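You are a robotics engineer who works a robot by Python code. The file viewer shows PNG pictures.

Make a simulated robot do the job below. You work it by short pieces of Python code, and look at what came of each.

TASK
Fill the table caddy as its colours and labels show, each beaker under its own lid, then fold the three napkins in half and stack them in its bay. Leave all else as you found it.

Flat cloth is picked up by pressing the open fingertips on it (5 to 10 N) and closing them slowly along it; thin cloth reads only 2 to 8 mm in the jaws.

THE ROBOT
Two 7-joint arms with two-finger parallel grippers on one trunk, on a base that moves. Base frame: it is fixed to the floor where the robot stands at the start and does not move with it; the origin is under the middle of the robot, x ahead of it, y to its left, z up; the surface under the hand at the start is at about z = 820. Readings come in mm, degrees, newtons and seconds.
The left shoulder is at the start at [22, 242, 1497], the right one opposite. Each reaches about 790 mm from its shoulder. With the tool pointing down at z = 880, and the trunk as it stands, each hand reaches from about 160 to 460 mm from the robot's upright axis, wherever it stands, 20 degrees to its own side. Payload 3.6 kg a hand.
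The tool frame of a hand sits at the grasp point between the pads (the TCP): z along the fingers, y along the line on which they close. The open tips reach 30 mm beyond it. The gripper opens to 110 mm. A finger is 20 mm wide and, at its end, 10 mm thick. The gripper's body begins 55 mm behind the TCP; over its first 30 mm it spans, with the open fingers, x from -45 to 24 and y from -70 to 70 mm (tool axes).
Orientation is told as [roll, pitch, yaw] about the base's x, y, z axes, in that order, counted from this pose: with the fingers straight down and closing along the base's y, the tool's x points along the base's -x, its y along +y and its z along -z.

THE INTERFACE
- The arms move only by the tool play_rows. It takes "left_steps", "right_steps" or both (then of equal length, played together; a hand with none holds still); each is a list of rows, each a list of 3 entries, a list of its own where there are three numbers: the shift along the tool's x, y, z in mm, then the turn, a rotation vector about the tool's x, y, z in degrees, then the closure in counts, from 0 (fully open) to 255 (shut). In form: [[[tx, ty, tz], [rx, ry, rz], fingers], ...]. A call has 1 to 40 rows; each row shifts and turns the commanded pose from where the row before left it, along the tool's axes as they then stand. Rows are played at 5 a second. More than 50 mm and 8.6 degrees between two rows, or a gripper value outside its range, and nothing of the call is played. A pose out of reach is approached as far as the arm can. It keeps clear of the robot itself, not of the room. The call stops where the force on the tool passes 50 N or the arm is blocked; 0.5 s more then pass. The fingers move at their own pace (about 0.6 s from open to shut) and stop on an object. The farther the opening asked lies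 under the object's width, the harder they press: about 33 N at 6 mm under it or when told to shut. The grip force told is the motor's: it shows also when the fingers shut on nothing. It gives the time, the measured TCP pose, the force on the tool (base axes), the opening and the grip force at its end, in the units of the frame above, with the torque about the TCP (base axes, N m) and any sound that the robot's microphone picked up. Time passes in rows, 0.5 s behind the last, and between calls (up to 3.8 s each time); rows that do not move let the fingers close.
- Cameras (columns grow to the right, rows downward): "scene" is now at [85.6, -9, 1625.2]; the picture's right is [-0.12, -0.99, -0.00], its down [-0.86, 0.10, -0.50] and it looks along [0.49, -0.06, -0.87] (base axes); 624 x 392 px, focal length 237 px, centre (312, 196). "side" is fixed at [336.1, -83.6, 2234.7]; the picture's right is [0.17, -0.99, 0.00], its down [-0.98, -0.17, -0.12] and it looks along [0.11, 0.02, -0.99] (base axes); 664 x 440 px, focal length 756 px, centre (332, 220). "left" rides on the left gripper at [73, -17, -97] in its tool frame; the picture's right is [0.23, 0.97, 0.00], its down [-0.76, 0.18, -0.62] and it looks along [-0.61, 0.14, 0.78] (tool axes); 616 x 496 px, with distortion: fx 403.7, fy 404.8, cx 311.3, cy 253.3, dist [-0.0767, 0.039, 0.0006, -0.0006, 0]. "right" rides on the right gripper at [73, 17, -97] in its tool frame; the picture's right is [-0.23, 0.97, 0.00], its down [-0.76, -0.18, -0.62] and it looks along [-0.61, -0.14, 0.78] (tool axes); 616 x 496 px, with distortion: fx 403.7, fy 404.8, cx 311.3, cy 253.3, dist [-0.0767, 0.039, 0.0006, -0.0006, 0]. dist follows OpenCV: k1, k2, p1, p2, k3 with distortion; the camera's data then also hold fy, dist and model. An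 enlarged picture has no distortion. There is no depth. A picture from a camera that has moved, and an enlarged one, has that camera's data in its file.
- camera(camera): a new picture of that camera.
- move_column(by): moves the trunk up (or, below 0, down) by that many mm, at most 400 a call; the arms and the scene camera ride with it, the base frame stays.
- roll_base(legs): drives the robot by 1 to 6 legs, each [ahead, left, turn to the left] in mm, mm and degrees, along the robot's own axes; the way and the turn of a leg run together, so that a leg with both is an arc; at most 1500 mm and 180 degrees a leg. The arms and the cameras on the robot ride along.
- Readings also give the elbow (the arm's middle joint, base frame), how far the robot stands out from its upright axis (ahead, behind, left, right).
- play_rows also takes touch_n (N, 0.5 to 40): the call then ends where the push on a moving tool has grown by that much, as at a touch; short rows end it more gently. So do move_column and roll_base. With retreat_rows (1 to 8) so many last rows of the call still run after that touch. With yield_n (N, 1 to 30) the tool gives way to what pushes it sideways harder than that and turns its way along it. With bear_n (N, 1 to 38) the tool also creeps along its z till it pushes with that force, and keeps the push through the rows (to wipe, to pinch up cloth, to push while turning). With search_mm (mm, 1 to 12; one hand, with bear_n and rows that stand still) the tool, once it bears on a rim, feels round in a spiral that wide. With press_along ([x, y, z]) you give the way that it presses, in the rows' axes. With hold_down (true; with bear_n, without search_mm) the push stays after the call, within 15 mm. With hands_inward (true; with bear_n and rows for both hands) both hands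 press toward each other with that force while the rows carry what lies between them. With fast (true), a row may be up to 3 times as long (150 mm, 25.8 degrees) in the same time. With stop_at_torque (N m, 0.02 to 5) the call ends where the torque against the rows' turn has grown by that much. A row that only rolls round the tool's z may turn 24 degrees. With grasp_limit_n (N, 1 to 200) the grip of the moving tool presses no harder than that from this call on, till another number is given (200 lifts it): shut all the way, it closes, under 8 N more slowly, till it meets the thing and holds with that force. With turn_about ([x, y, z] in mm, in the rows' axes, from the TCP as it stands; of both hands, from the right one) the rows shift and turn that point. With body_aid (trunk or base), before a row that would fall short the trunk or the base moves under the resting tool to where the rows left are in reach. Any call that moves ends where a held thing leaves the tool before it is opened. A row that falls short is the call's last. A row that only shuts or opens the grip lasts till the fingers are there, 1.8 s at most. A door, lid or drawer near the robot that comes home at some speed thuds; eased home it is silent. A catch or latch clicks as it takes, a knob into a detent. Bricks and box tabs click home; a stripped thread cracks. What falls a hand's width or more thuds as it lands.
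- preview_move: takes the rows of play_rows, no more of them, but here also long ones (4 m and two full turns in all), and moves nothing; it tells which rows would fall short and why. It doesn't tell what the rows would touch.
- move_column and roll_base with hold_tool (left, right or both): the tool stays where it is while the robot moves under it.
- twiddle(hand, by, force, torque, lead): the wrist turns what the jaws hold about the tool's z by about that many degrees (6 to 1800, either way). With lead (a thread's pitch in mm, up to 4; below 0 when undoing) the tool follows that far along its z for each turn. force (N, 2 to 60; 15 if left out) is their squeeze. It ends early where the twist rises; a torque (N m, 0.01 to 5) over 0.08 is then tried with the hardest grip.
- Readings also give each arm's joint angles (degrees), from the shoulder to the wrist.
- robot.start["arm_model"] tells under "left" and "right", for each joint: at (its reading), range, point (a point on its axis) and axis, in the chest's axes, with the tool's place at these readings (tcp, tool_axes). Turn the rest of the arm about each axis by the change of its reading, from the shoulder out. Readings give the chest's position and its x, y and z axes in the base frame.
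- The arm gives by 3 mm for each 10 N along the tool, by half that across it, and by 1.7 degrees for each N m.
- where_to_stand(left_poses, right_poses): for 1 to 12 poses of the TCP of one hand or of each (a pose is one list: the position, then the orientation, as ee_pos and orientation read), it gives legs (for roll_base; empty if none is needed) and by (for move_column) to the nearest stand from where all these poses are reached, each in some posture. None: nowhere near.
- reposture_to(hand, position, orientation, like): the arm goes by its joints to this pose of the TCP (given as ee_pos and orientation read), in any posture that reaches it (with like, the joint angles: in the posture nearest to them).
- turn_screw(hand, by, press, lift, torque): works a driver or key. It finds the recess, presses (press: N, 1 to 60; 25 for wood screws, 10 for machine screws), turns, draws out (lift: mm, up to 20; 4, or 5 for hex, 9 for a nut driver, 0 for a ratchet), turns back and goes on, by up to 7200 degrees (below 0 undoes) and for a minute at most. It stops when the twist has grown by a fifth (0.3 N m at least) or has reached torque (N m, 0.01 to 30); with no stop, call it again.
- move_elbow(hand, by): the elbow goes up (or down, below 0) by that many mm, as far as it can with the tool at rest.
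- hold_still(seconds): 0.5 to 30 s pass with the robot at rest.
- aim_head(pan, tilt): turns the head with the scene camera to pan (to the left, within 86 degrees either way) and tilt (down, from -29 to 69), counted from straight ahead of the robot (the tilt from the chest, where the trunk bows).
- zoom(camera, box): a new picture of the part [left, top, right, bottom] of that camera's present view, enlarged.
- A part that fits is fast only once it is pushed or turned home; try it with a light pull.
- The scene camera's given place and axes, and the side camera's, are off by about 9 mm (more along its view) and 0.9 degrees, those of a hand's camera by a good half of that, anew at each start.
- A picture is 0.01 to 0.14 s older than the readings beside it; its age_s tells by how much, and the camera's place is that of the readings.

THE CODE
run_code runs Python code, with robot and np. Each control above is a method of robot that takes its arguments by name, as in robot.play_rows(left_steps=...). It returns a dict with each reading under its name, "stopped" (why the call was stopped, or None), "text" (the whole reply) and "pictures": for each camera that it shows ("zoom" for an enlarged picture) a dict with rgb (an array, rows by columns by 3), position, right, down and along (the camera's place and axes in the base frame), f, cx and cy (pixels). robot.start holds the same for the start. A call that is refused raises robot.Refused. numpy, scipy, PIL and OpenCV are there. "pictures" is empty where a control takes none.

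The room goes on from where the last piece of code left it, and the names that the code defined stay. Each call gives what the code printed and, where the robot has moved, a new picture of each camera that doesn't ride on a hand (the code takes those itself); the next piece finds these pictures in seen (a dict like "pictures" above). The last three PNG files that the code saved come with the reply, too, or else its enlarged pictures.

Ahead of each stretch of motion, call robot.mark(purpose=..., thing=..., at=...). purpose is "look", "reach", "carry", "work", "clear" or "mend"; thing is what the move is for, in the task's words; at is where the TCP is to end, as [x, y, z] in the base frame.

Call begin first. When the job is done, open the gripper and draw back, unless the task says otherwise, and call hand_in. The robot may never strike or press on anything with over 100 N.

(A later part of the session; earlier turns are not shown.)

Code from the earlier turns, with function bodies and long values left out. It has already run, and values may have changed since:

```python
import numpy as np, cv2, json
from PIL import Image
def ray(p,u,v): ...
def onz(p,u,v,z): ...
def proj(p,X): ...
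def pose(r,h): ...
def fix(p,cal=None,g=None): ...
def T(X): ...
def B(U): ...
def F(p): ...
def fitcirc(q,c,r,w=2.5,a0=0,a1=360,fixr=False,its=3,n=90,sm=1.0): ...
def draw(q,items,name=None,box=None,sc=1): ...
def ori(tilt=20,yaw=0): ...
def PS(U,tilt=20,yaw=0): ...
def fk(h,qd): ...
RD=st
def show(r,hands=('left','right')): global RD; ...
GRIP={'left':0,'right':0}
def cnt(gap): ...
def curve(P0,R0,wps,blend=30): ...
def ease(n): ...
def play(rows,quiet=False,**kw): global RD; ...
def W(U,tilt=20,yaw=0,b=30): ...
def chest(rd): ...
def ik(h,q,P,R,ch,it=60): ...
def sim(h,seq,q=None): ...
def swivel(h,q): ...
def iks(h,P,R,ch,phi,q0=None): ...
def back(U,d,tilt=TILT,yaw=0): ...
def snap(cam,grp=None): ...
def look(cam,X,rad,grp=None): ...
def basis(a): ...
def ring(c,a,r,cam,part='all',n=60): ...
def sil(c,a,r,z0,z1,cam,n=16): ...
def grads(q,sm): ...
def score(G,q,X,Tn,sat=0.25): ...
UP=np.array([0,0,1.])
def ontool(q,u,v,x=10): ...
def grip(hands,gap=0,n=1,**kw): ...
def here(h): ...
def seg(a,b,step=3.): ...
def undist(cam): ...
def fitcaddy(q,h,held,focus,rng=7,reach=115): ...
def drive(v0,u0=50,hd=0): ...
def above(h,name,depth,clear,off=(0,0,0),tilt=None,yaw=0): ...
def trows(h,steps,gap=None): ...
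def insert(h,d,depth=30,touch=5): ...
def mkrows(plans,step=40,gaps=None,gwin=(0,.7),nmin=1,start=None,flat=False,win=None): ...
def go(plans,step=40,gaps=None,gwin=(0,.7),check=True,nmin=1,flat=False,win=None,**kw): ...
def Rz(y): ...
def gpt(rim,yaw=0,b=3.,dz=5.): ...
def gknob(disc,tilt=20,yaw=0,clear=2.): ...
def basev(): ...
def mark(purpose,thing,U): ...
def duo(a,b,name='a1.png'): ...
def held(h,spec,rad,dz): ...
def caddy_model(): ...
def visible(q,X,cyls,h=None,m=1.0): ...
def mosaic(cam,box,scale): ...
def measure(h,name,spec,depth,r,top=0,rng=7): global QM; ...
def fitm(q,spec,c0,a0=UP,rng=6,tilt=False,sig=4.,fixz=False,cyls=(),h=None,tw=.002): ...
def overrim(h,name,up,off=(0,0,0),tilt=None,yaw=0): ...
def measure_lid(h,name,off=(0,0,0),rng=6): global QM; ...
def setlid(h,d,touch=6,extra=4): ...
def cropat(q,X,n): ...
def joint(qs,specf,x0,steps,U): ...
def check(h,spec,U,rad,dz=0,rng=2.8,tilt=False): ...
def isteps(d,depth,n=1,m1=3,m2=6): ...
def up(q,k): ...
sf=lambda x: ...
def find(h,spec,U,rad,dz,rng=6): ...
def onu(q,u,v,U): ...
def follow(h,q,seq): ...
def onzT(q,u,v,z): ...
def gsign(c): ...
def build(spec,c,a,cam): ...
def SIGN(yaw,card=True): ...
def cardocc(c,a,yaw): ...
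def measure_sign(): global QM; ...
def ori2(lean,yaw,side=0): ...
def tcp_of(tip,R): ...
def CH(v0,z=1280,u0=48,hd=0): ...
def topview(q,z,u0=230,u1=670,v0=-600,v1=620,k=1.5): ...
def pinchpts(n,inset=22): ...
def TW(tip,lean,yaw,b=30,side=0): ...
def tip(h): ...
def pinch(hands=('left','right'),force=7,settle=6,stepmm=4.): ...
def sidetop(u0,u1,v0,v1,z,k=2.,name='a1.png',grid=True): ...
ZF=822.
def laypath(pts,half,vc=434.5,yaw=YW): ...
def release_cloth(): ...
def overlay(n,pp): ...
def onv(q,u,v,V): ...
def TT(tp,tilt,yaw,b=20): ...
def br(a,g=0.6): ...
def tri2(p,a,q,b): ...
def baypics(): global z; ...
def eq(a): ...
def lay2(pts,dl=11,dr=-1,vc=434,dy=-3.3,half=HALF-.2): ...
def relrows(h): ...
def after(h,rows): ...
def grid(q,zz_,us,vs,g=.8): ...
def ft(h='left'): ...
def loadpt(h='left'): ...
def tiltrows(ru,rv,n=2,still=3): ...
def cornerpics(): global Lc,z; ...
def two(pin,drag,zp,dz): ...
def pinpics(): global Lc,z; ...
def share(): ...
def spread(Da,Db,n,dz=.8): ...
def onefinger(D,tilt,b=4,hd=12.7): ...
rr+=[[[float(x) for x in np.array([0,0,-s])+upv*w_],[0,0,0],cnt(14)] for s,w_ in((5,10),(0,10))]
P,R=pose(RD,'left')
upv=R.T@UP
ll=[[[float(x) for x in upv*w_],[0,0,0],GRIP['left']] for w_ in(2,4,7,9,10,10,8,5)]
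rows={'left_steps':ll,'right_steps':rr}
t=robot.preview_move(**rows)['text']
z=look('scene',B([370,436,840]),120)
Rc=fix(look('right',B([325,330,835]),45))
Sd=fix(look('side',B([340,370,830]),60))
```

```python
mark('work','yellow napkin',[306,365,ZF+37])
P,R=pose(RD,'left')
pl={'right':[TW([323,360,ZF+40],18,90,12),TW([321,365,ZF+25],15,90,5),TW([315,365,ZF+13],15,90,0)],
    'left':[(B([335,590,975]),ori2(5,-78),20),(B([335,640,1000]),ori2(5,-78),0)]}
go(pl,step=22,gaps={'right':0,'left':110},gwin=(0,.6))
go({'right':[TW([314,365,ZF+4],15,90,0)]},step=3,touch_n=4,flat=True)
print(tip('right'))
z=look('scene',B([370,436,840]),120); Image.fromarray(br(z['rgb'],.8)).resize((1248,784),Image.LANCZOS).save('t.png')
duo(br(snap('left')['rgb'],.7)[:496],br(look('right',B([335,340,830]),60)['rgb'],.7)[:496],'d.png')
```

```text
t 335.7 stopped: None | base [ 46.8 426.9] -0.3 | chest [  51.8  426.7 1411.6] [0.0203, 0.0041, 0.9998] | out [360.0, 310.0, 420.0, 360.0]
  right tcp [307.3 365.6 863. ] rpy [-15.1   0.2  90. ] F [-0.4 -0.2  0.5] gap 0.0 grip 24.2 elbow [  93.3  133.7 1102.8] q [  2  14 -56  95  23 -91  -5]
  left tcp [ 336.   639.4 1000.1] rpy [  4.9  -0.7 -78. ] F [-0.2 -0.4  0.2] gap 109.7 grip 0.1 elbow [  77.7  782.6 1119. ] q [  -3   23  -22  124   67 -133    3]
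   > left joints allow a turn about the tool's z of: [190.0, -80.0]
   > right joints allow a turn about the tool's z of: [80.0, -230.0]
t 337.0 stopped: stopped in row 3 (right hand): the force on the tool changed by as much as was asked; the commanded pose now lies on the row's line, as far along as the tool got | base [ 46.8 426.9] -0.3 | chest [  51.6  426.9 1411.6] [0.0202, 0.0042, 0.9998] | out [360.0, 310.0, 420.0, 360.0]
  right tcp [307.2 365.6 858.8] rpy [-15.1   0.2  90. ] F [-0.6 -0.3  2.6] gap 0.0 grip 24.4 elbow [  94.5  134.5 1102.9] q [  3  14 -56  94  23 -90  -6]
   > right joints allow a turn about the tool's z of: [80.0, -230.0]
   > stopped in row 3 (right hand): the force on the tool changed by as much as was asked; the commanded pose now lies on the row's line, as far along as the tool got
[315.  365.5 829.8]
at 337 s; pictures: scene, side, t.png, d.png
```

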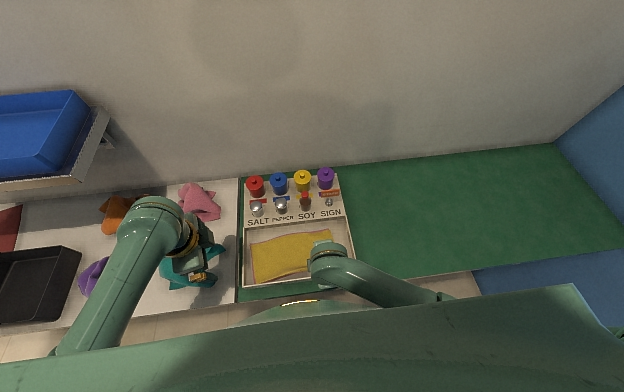

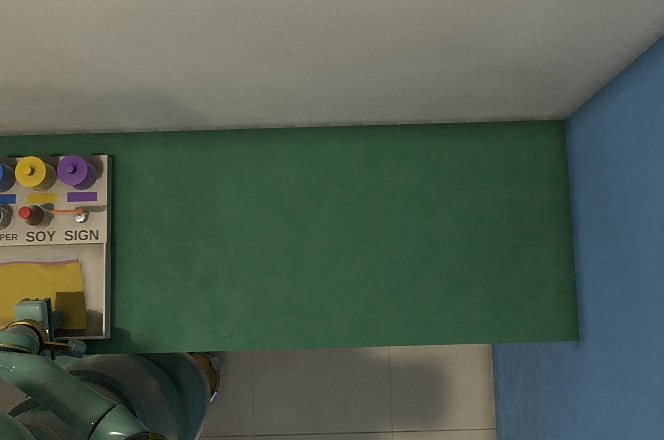

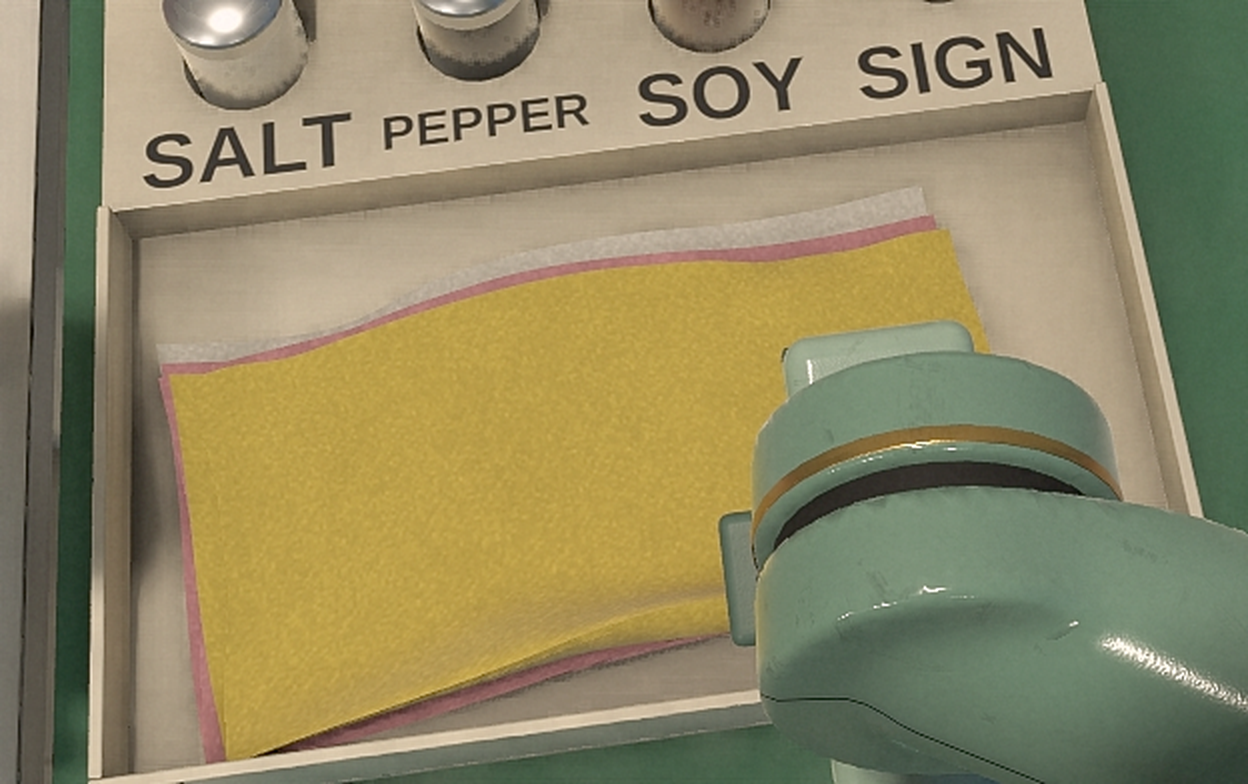

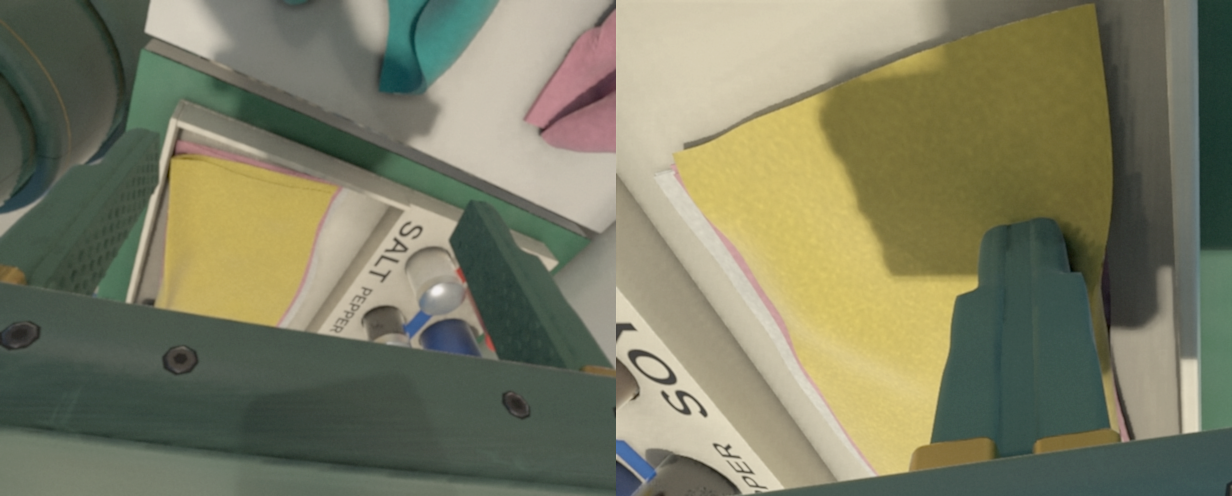

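```python
mark('clear','napkin stack',[335,200,1000])
go({'right':[TW([315,365,ZF+50],15,90,20),TW([330,300,950],8,90,40),(B([335,200,1000]),ori2(5,90),0)]},step=32,gaps={'right':110},gwin=(.45,1))
z=look('scene',B([370,436,840]),120); Image.fromarray(br(z['rgb'],.8)).resize((1248,784),Image.LANCZOS).save('t.png')
duo(br(look('left',B([345,480,830]),130)['rgb'],.7)[:496],br(look('right',B([345,400,830]),120)['rgb'],.7)[:496],'d.png')
q=look('scene',B([470,436,860]),210); Image.fromarray(br(q['rgb'],.8)).resize((1248,784),Image.LANCZOS).save('s.png')
```

```text
t 339.4 stopped: None | base [ 46.8 426.9] -0.3 | chest [  51.7  426.5 1411.6] [0.0204, 0.004, 0.9998] | out [360.0, 310.0, 420.0, 460.0]
  right tcp [334.5 198.6 998.7] rpy [-5.  -0.3 90.3] F [-0.4 -0.2  0.3] gap 109.8 grip 0.1 elbow [  79.6   43.5 1132.1] q [  -2   29  -23  124   69 -128  -10]
   > right joints allow a turn about the tool's z of: [110.0, -170.0]
at 339 s; pictures: scene, side, t.png, d.png, s.png
```

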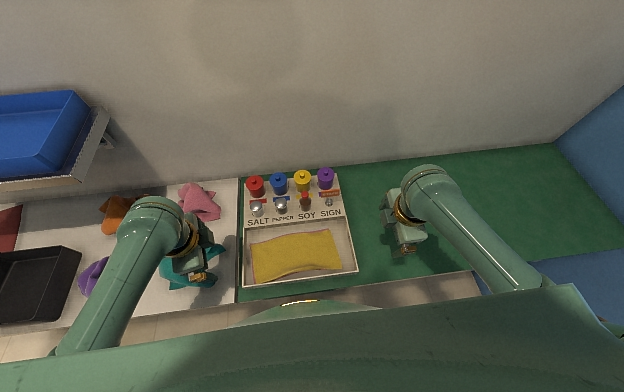

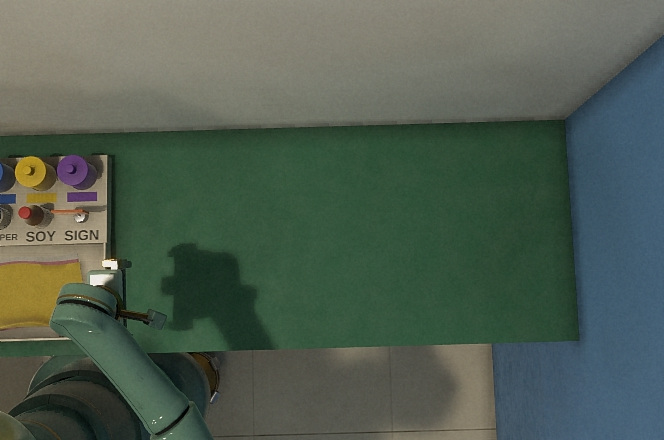

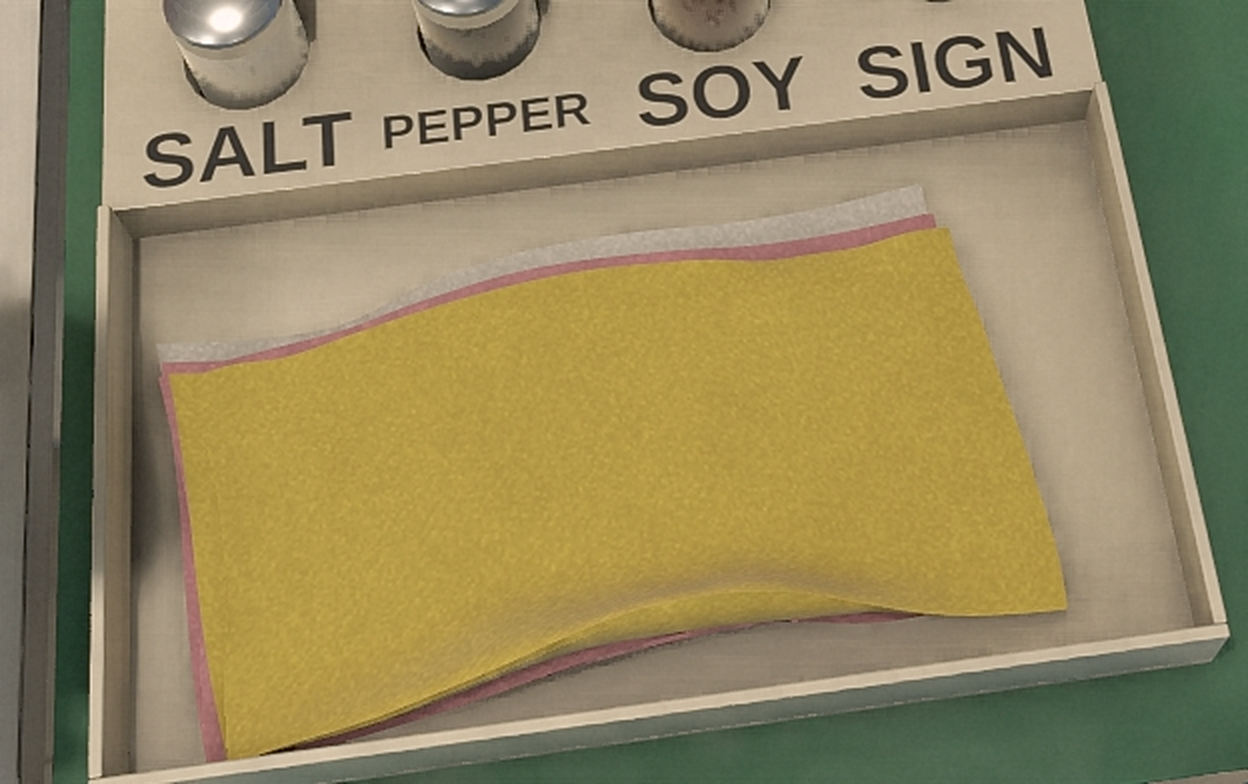

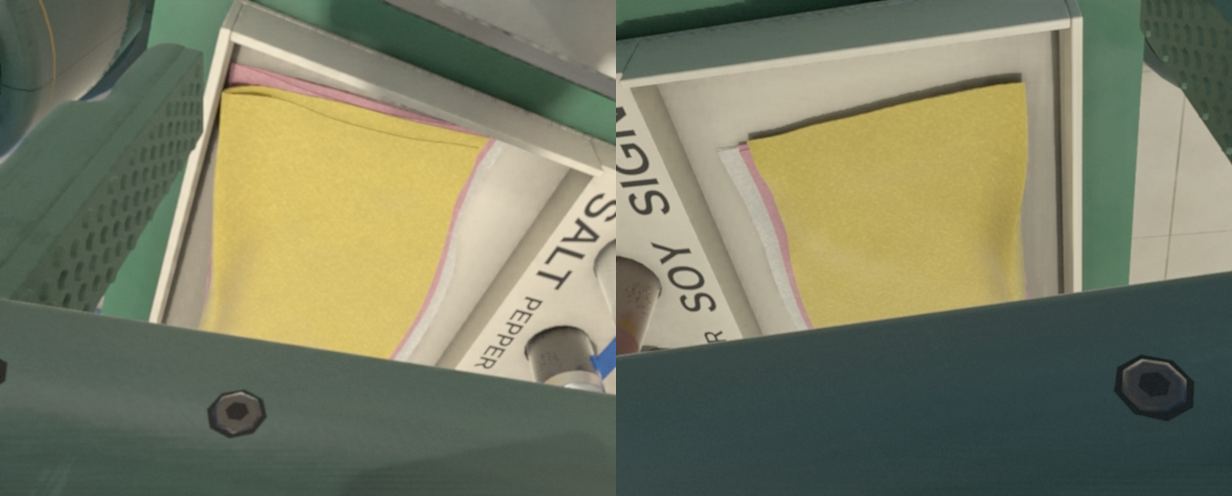

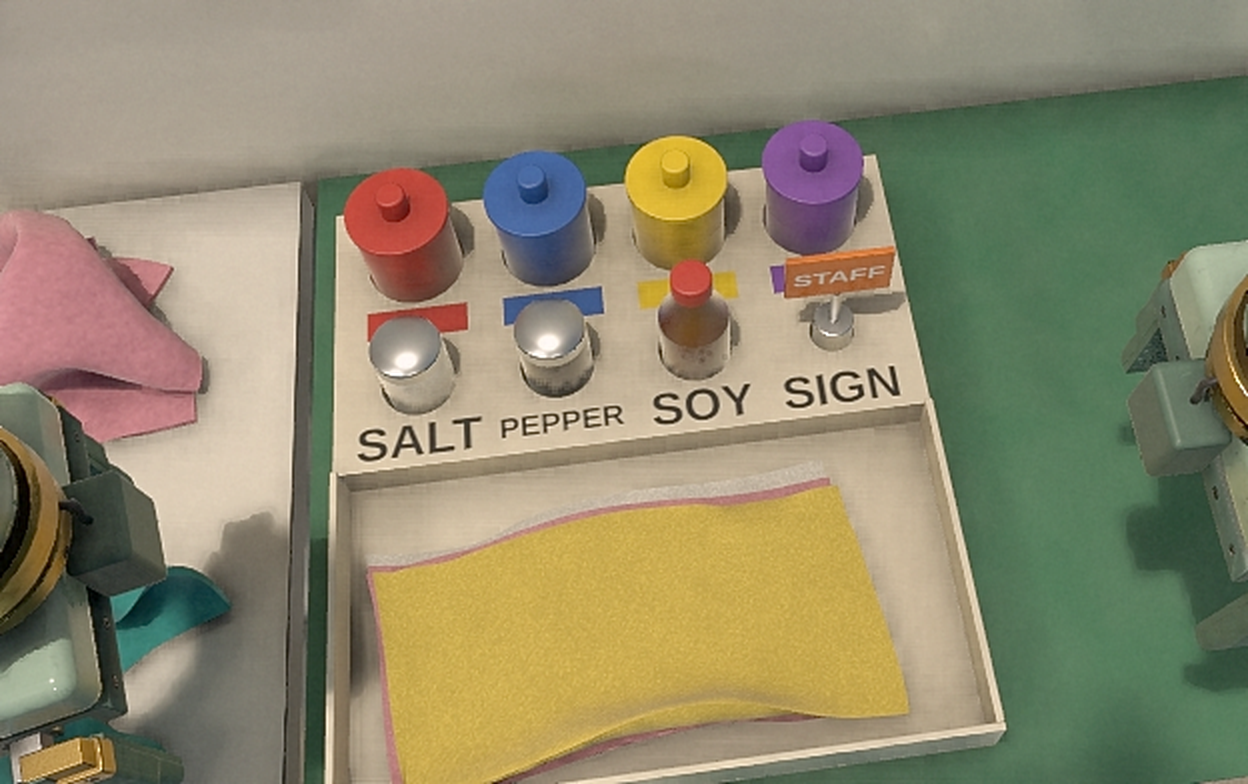

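```python
Sz=fix(z)
for n,(a,b_) in {'yellow lower L':(169,375),'yellow upper L':(208,372),'yellow R':(947,229),'fold R':(1066,609),'fold L':(228,758),'white L':(158,344),'white R':(920,184),'pink L':(162,364),'pink R':(933,214),'bay far L':(135,238),'bay far R':(1085,120)}.items():
    print(n,T(onz(Sz,a/2,b_/2,ZF+(0 if 'bay' in n else 5))).round(0))
Sd=fix(look('side',B([340,400,830]),70)); Image.fromarray(br(Sd['rgb'],.7)).resize((1328,880),Image.LANCZOS).save('s.png')
duo(br(look('left',B([290,560,830]),40)['rgb'],.7)[:496],br(look('right',B([310,390,835]),50)['rgb'],.7)[:496],'d.png')
```

```text
yellow lower L [399. 577. 827.]
yellow upper L [398. 565. 827.]
yellow R [414. 328. 827.]
fold R [291. 313. 827.]
fold L [281. 561. 827.]
white L [409. 581. 827.]
white R [431. 334. 827.]
pink L [402. 580. 827.]
pink R [420. 331. 827.]
bay far L [448. 589. 822.]
bay far R [448. 275. 822.]
at 339 s; pictures: s.png, d.png
```

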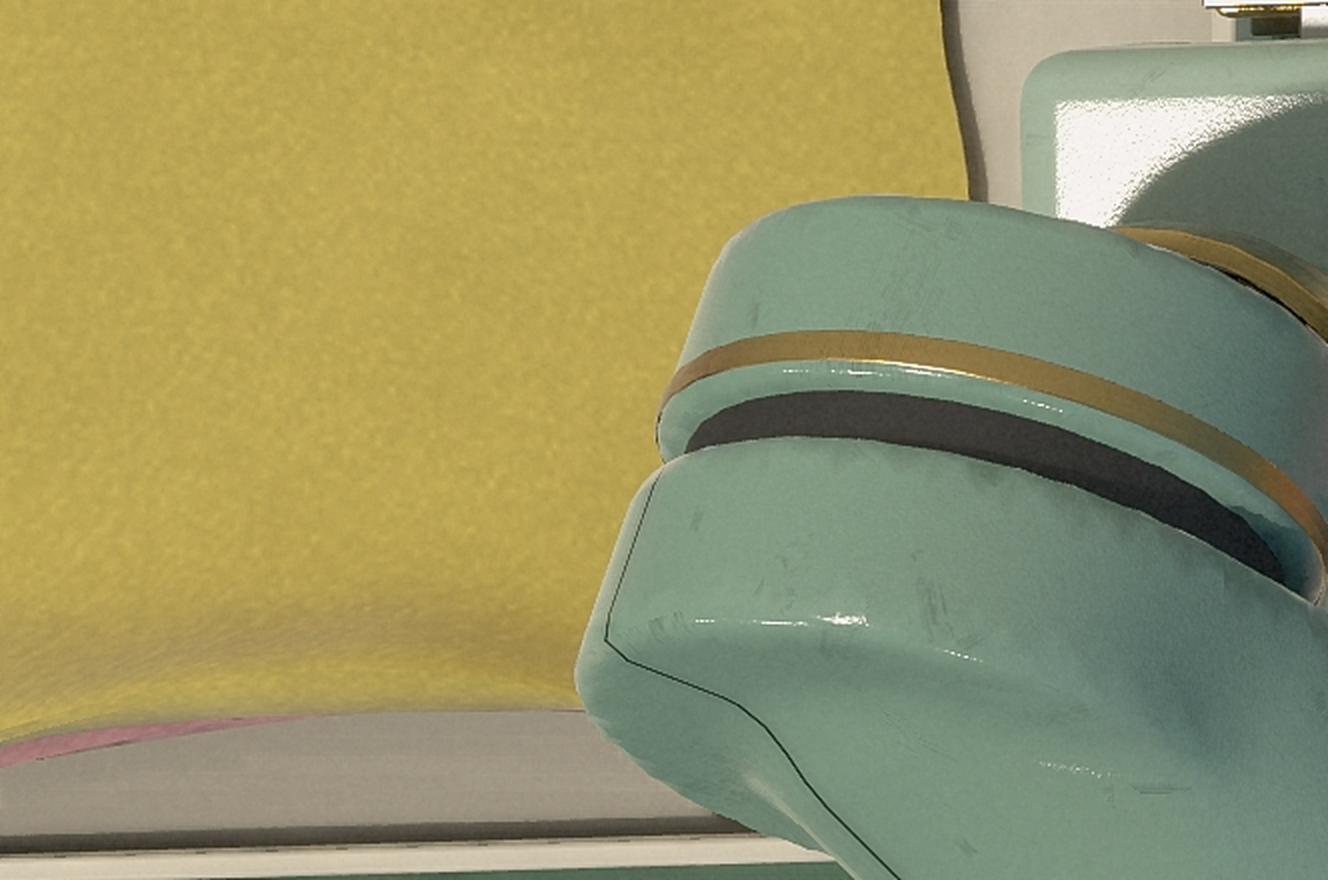

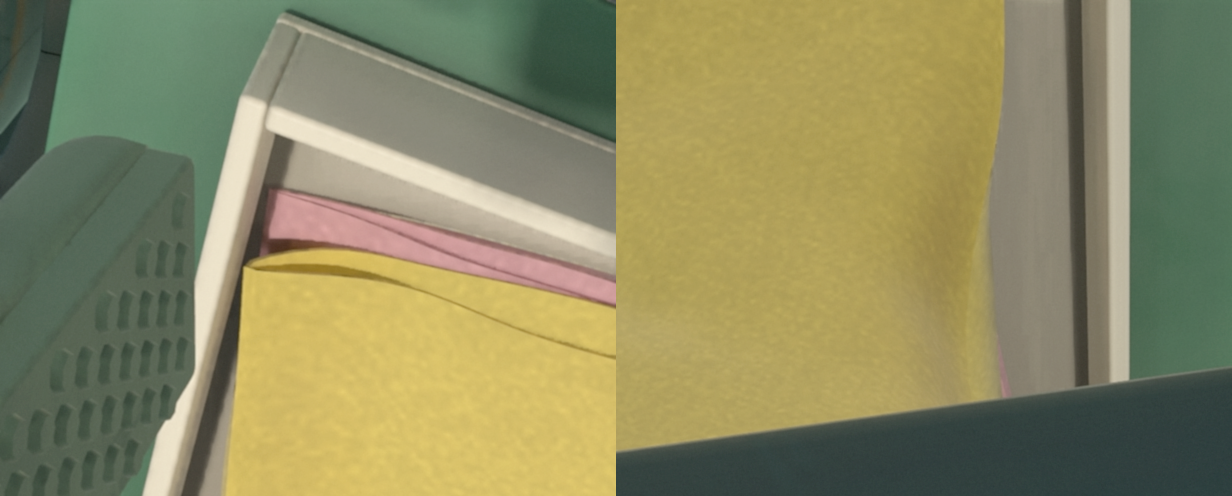

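```python
Lq=fix(look('left',B([290,560,830]),40))
print('yellow tip',tri2(Lq,(245,267),Sz,(228/2,758/2)),'pink tip',tri2(Lq,(270,189),Sz,(206/2,762/2)))
print('rim corner',T(onz(Lq,268,131,845.8+2.7)).round(1))
q=look('scene',B([290,545,832]),40); Image.fromarray(br(q['rgb'],.8)).resize((1248,784),Image.LANCZOS).save('t.png')
```

```text
yellow tip (array([279.9, 558.1, 837.7]), 1.9) pink tip (array([280.8, 567. , 826.9]), 0.0)
rim corner [279.6 586.9 848.5]
at 339 s; pictures: t.png
```

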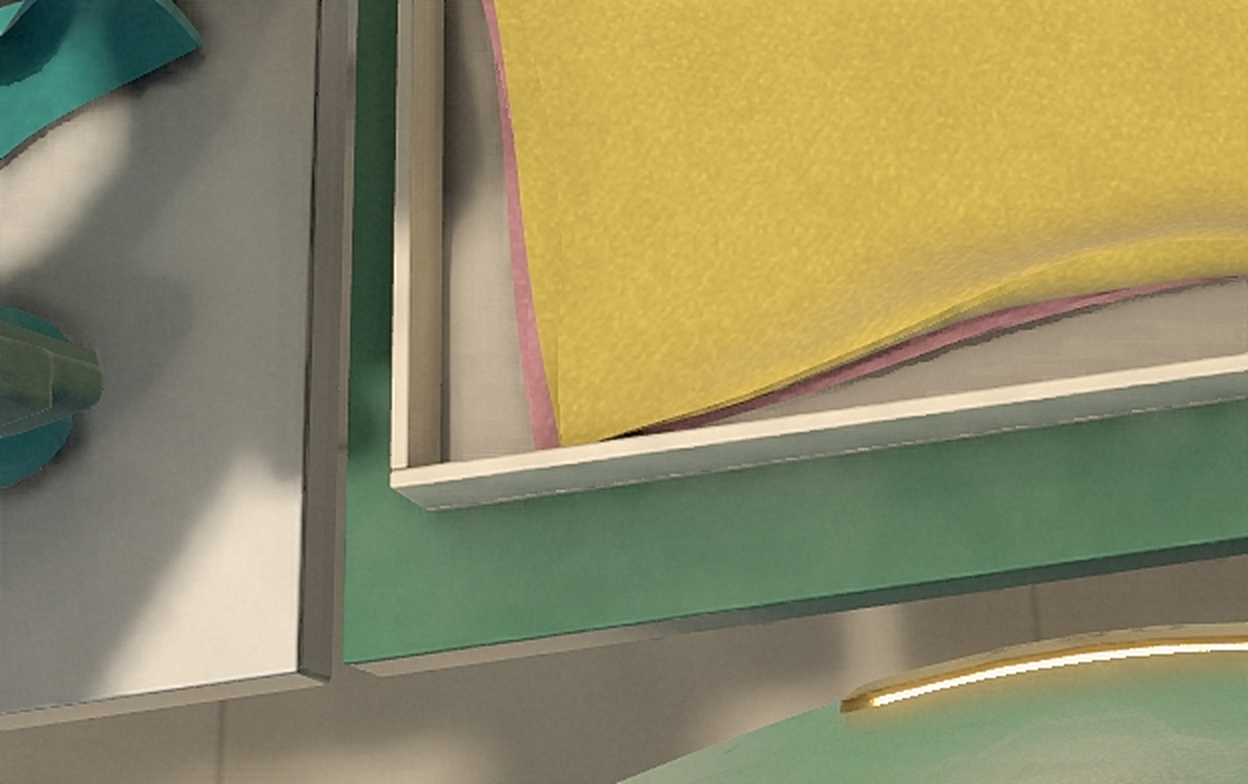

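Request:
hand_in()

```text
Handed in.
```

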